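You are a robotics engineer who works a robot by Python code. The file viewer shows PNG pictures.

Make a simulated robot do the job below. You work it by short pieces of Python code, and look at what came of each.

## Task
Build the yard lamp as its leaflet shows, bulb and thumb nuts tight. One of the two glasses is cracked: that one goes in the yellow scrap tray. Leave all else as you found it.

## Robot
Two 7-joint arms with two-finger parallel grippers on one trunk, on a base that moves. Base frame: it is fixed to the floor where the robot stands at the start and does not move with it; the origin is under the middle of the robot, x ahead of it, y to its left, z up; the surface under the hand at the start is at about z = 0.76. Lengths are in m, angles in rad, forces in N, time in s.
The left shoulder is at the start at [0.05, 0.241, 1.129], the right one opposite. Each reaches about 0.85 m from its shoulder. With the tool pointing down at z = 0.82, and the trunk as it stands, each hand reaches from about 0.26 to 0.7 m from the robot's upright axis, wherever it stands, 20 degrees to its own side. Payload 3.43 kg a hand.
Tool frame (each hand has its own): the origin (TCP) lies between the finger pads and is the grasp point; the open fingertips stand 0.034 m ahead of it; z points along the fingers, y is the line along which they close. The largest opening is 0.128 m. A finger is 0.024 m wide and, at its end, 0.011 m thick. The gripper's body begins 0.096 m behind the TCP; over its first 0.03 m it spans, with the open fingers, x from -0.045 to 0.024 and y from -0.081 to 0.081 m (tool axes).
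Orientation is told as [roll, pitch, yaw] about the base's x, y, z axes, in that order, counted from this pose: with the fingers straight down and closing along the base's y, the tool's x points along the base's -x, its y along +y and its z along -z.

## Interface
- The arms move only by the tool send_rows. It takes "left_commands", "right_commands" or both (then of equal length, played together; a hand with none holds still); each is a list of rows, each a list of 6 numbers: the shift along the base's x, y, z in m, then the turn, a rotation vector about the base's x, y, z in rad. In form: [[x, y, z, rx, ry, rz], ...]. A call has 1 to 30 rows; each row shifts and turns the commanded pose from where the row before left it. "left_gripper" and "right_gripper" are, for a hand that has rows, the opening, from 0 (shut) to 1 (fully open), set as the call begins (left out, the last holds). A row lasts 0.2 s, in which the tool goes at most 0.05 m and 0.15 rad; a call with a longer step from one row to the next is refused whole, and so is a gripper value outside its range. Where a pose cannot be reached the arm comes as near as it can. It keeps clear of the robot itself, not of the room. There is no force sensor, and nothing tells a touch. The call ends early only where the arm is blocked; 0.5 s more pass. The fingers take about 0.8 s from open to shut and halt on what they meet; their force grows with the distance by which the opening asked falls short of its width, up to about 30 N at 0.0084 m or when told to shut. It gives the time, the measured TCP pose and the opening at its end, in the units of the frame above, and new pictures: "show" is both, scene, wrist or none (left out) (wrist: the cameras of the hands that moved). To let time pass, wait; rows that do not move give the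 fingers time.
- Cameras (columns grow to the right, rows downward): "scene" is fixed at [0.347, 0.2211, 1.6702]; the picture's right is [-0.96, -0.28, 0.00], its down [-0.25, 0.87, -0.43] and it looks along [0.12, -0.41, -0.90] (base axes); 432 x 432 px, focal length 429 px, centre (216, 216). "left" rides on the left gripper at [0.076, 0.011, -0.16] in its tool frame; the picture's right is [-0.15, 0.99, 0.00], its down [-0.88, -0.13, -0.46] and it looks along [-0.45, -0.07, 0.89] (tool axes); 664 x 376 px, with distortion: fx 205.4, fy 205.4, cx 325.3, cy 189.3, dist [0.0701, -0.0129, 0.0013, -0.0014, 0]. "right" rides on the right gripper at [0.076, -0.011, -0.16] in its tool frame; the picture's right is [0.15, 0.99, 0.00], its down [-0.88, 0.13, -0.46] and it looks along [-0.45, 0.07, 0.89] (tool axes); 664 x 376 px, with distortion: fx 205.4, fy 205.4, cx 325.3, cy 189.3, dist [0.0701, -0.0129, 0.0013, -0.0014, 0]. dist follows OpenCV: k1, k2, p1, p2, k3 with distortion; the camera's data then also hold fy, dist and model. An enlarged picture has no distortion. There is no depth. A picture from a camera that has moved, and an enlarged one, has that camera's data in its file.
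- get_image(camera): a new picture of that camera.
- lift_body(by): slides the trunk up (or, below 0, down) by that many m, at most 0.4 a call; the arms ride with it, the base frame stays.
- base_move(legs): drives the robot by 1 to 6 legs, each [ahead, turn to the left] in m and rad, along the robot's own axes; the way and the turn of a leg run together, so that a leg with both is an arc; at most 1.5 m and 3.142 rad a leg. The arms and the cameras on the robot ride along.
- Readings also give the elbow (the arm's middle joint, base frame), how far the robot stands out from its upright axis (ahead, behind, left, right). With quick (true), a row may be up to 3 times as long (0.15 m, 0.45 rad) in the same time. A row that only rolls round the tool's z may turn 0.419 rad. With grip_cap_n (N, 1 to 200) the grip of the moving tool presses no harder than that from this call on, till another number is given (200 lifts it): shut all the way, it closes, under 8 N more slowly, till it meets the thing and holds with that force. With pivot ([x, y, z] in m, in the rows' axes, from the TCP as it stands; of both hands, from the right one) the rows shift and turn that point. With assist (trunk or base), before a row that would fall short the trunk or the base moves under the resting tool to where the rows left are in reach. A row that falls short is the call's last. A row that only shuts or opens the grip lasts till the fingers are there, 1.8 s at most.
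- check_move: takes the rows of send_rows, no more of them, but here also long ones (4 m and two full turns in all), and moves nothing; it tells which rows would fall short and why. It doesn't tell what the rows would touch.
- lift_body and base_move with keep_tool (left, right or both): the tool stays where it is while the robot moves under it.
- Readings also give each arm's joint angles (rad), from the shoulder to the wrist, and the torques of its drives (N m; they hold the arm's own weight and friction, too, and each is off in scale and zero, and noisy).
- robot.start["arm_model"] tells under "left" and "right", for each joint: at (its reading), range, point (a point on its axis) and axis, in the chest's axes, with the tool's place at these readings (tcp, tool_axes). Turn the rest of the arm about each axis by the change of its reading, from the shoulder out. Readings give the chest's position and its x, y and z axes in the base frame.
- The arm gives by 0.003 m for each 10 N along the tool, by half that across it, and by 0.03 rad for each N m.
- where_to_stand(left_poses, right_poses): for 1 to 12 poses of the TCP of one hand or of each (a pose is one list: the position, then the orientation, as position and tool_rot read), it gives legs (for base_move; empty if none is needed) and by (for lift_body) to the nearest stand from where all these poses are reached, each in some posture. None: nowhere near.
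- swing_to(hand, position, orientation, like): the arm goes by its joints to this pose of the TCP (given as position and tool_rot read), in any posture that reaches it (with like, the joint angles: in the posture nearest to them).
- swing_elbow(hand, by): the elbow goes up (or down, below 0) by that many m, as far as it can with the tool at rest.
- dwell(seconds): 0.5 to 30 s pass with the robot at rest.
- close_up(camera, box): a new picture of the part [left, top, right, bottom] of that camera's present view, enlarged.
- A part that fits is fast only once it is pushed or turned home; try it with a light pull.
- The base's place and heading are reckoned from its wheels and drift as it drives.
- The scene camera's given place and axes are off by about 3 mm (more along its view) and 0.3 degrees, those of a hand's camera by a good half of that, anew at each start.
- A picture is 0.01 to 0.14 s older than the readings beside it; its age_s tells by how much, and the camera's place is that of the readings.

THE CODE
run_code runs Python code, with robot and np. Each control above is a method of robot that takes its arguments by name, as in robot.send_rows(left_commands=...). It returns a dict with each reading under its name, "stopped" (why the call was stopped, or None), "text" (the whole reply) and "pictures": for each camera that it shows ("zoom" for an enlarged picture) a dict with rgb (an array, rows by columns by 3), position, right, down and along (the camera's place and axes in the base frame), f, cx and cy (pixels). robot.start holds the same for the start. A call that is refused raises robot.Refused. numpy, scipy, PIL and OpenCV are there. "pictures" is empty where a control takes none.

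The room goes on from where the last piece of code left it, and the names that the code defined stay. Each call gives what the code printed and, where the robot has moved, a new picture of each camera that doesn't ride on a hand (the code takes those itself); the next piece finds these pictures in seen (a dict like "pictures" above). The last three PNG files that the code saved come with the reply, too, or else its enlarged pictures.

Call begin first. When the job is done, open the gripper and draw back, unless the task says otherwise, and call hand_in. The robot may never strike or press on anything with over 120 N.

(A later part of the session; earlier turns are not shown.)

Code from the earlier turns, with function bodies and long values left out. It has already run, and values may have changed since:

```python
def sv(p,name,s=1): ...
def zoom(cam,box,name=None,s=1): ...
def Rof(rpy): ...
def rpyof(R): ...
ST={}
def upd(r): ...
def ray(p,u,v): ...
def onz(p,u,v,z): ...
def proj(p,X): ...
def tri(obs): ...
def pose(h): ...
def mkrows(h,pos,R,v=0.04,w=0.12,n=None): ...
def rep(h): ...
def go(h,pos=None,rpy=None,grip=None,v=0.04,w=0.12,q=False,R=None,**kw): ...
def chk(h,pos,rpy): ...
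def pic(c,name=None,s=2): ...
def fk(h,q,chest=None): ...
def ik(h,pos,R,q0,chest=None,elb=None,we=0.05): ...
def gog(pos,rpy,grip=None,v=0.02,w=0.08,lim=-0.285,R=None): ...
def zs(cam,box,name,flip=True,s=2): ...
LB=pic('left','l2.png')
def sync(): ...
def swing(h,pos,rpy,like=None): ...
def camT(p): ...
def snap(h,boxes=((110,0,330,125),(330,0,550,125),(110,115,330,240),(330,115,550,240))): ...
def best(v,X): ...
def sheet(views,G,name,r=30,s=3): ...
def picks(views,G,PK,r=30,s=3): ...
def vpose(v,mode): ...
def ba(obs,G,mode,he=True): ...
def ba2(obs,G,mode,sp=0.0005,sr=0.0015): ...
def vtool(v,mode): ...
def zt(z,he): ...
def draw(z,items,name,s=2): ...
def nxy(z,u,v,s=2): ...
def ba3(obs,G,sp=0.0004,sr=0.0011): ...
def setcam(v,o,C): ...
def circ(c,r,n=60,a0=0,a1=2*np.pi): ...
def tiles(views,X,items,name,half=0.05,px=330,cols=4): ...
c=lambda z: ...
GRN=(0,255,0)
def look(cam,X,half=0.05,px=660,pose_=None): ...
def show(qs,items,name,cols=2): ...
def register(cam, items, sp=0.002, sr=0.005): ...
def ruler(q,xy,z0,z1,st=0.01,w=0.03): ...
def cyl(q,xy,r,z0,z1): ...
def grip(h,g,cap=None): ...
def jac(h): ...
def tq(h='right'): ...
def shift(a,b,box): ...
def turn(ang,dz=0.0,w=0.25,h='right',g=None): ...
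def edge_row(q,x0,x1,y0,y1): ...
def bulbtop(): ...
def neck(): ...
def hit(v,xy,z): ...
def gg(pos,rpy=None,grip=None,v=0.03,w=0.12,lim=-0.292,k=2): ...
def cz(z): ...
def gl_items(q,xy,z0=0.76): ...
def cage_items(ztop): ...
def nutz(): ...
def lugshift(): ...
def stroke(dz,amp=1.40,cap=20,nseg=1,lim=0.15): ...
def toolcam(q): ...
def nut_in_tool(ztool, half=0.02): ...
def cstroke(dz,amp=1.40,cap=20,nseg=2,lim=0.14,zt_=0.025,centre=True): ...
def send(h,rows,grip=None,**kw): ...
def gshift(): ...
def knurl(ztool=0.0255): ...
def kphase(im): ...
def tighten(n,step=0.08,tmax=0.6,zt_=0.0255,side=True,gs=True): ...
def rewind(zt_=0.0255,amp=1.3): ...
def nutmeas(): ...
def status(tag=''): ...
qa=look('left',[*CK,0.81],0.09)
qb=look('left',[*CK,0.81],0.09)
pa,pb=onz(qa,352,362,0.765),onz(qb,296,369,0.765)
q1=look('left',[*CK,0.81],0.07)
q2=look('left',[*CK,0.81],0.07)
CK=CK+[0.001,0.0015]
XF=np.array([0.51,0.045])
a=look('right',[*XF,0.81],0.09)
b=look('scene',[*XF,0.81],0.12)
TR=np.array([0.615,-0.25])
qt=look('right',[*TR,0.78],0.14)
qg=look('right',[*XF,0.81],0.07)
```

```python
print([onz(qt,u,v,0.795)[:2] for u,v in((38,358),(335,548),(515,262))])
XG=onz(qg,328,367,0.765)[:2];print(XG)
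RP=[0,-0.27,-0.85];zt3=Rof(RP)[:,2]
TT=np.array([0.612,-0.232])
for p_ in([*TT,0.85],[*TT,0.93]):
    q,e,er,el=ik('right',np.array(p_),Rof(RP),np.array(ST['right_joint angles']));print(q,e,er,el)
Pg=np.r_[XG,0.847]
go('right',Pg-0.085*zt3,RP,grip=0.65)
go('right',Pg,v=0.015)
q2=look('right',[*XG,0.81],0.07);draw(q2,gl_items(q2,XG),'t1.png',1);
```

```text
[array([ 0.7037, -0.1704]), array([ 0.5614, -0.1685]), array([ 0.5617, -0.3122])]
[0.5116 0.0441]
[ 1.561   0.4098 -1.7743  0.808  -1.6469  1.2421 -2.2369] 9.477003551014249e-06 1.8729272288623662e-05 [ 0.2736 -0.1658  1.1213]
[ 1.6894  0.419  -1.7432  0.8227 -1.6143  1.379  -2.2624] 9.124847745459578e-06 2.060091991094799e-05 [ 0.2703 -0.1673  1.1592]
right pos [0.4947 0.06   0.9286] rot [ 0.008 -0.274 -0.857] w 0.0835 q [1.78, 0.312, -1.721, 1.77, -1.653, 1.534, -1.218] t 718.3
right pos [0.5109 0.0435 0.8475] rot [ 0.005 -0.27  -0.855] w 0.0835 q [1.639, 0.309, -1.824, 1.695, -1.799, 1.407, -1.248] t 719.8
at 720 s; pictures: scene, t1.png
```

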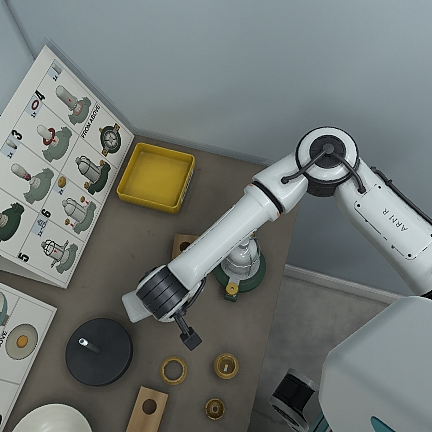

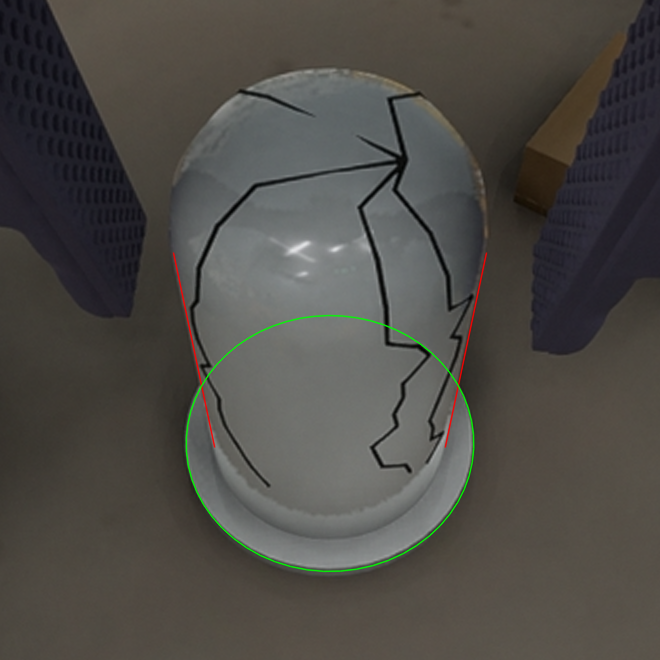

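```python
print(grip('right',0,15));send('right',[[0]*6]*2);print(ST['right_width'])
go('right',[*XG,0.865],v=0.008,q=True)
go('right',[*XG,0.925],v=0.02,q=True)
TT=np.array([0.618,-0.236])
gg([*TT,0.925],v=0.025,k=4)
q1=look('scene',[*TT,0.8],0.13)
gg([*TT,0.857],v=0.012,k=3)
t0=tq()[0];print(tq())
for z in np.arange(0.855,0.8465,-0.001):
    go('right',[*TT,z],q=True);print(round(z,4),pose('right')[0],tq())
    if tq()[0]<t0-1.6: break
q2=look('right',[*TT,0.79],0.09);show([q1,q2],[],'t1.png')
```

```text
0.0576
0.0574
right pos [ 0.6171 -0.2367  0.9244] rot [ 0.007 -0.27  -0.855] w 0.0574 q [1.669, 0.391, -1.726, 0.754, -1.618, 1.37, -2.297] t 727.7
 elbow min y -0.1839
right pos [ 0.616  -0.2373  0.8555] rot [ 0.005 -0.269 -0.854] w 0.0574 q [1.557, 0.384, -1.745, 0.744, -1.649, 1.257, -2.276] t 729.7
 elbow min y -0.1644
[20.72  1.65  5.53 -1.59 -0.52 -0.41 -0.08]
0.855 [ 0.6166 -0.2371  0.8541] [20.77  1.41  5.22 -1.08 -0.6  -0.43 -0.01]
0.854 [ 0.6171 -0.2362  0.8532] [20.51  2.05  5.3  -1.25 -0.44 -0.42 -0.07]
0.853 [ 0.617  -0.2364  0.8531] [20.52  1.66  5.16 -0.97 -0.47 -0.35  0.  ]
0.852 [ 0.6182 -0.2376  0.8521] [21.58  1.82  5.14 -1.26 -0.57 -0.29  0.  ]
0.851 [ 0.6184 -0.2378  0.8516] [21.42  1.77  5.21 -0.87 -0.6  -0.34  0.03]
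0.85 [ 0.6182 -0.2376  0.8516] [20.1   1.43  5.4  -0.7  -0.39 -0.29 -0.02]
0.849 [ 0.6182 -0.2376  0.8516] [18.2   1.08  4.39 -1.37 -0.34 -0.51 -0.08]
at 734 s; pictures: scene, t1.png
```

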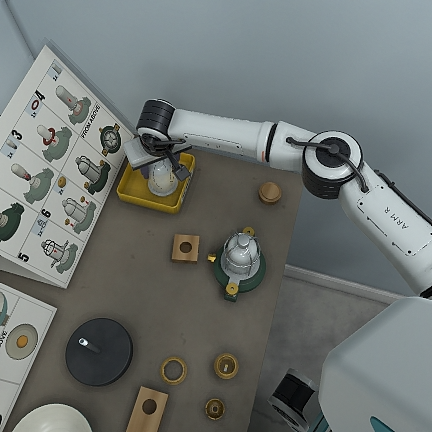

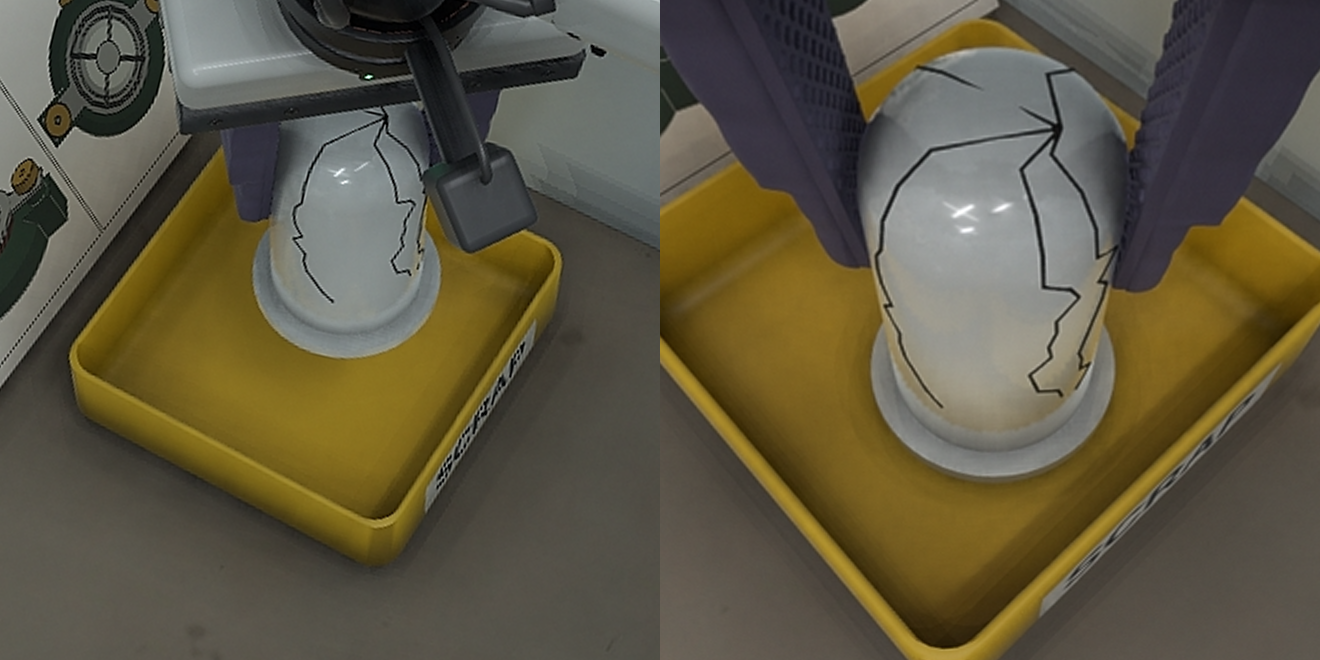

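```python
go('right',[*TT,0.8505],q=True)
grip('right',0.68)
go('right',np.r_[TT,0.8505]-0.10*zt3,v=0.015,q=True)
gg([0.52,-0.14,1.05],[0,0,-0.85],grip=1,k=3)
qa=look('right',cz(0.84),0.10)
gg([0.40,-0.10,1.08],[0,0,-0.85],k=3)
go('left',[0.50,0.20,1.0],[0,-0.6,-1.6],grip=1,q=True)
go('left',[0.465,0.135,0.895],[0,-1.05,-1.76])
qb=look('left',cz(0.845),0.095);qc=look('left',[*TT,0.81],0.1);qd=look('right',cz(0.83),0.1)
show([qa,qb,qc,qd],[],'t1.png')
go('left',[0.50,0.20,1.0],[0,-0.6,-1.6],q=True)
go('left',[0.50,0.55,1.05],[0,-0.1,0])
LE=pic('left');sv(np.vstack([LB['rgb'][:250],LE['rgb'][:250]]),'l.png',2)
```

```text
right pos [ 0.5201 -0.1406  1.05  ] rot [ 0.001 -0.003 -0.854] w 0.1273 q [1.897, 0.541, -1.625, 1.148, -1.361, 1.785, -2.051] t 738.5
 elbow min y -0.1909
right pos [ 0.3987 -0.1012  1.0802] rot [ 0.003 -0.005 -0.854] w 0.1273 q [2.021, 0.838, -1.562, 1.724, -1.215, 1.854, -1.731] t 740.3
 elbow min y -0.2361
left pos [0.4666 0.135  0.8947] rot [ 0.011 -1.051 -1.775] w 0.128 q [1.159, 0.916, -1.487, 2.089, 1.625, -0.469, -0.459] t 743.9
left pos [0.5005 0.5501 1.0504] rot [ 0.001 -0.107 -0.003] w 0.128 q [1.862, 1.609, -1.229, 2.227, 1.878, -2.018, 1.056] t 748.7
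at 749 s; pictures: scene, t1.png, l.png
```

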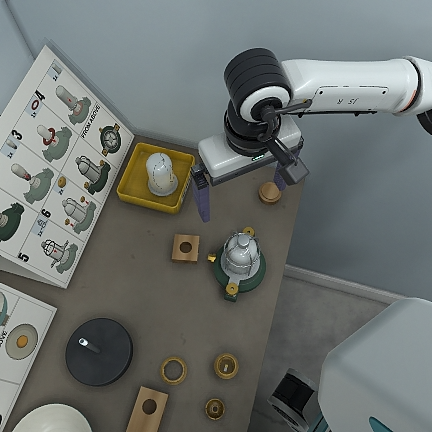

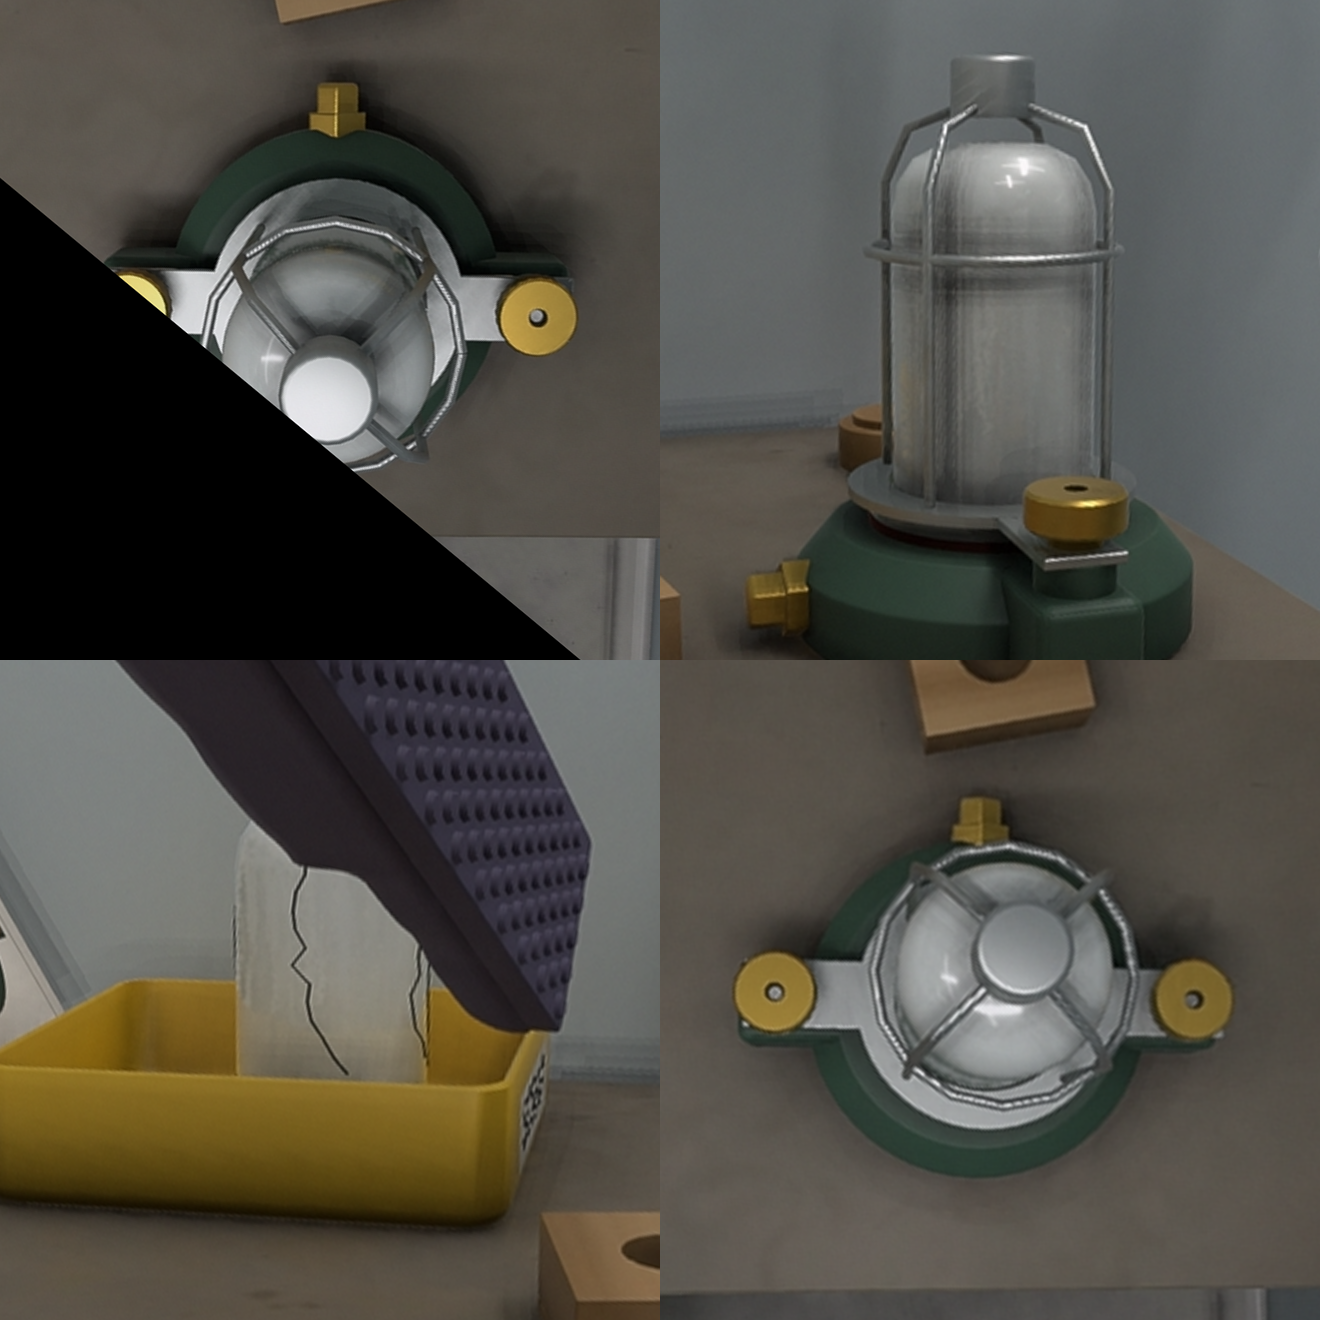

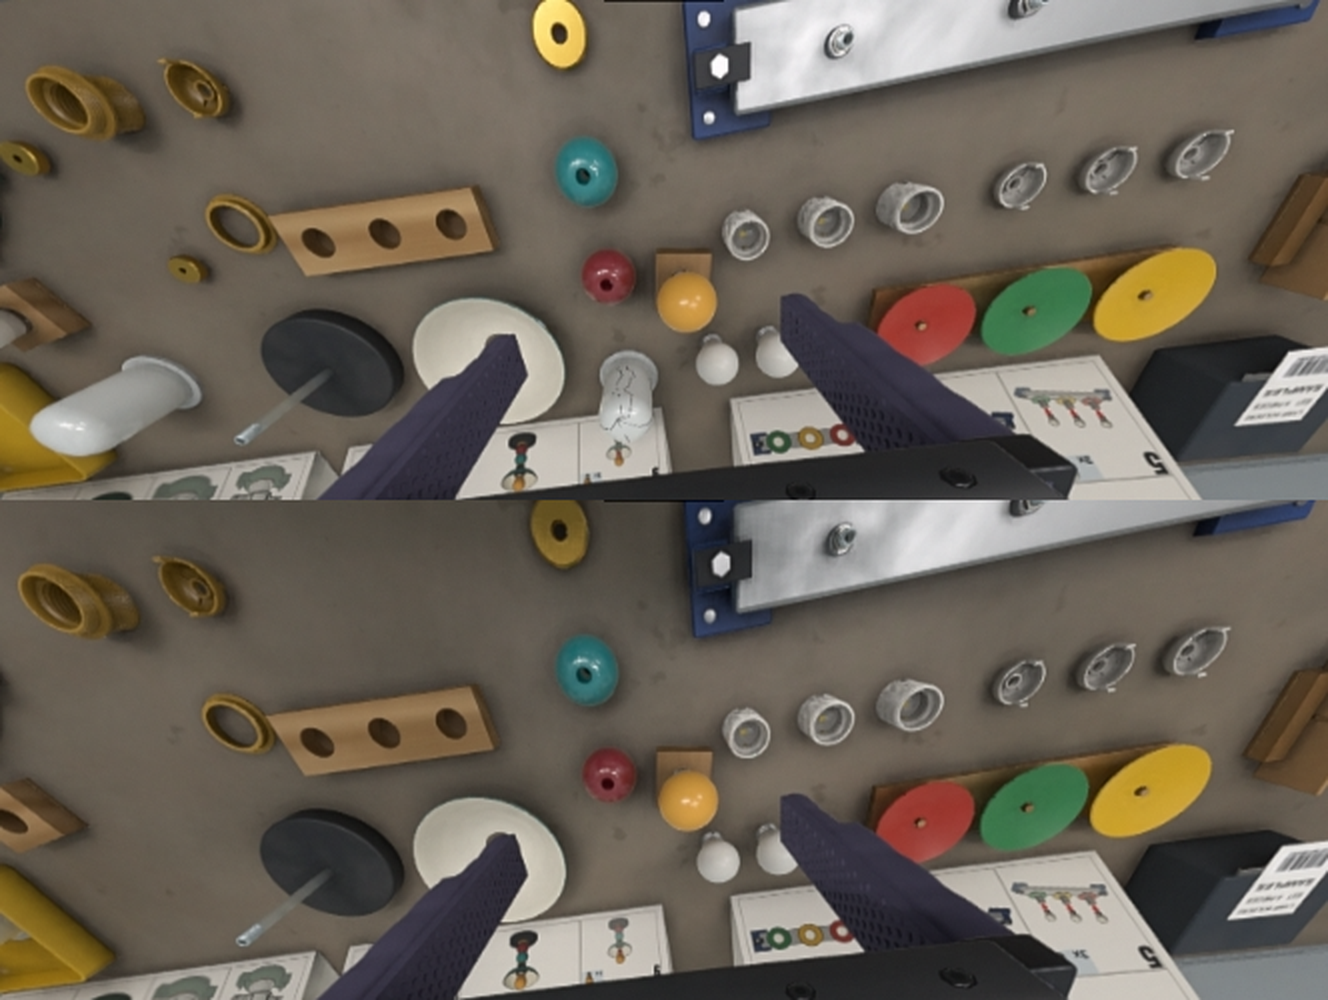

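Request:
hand_in()

```text
Handed in.
```

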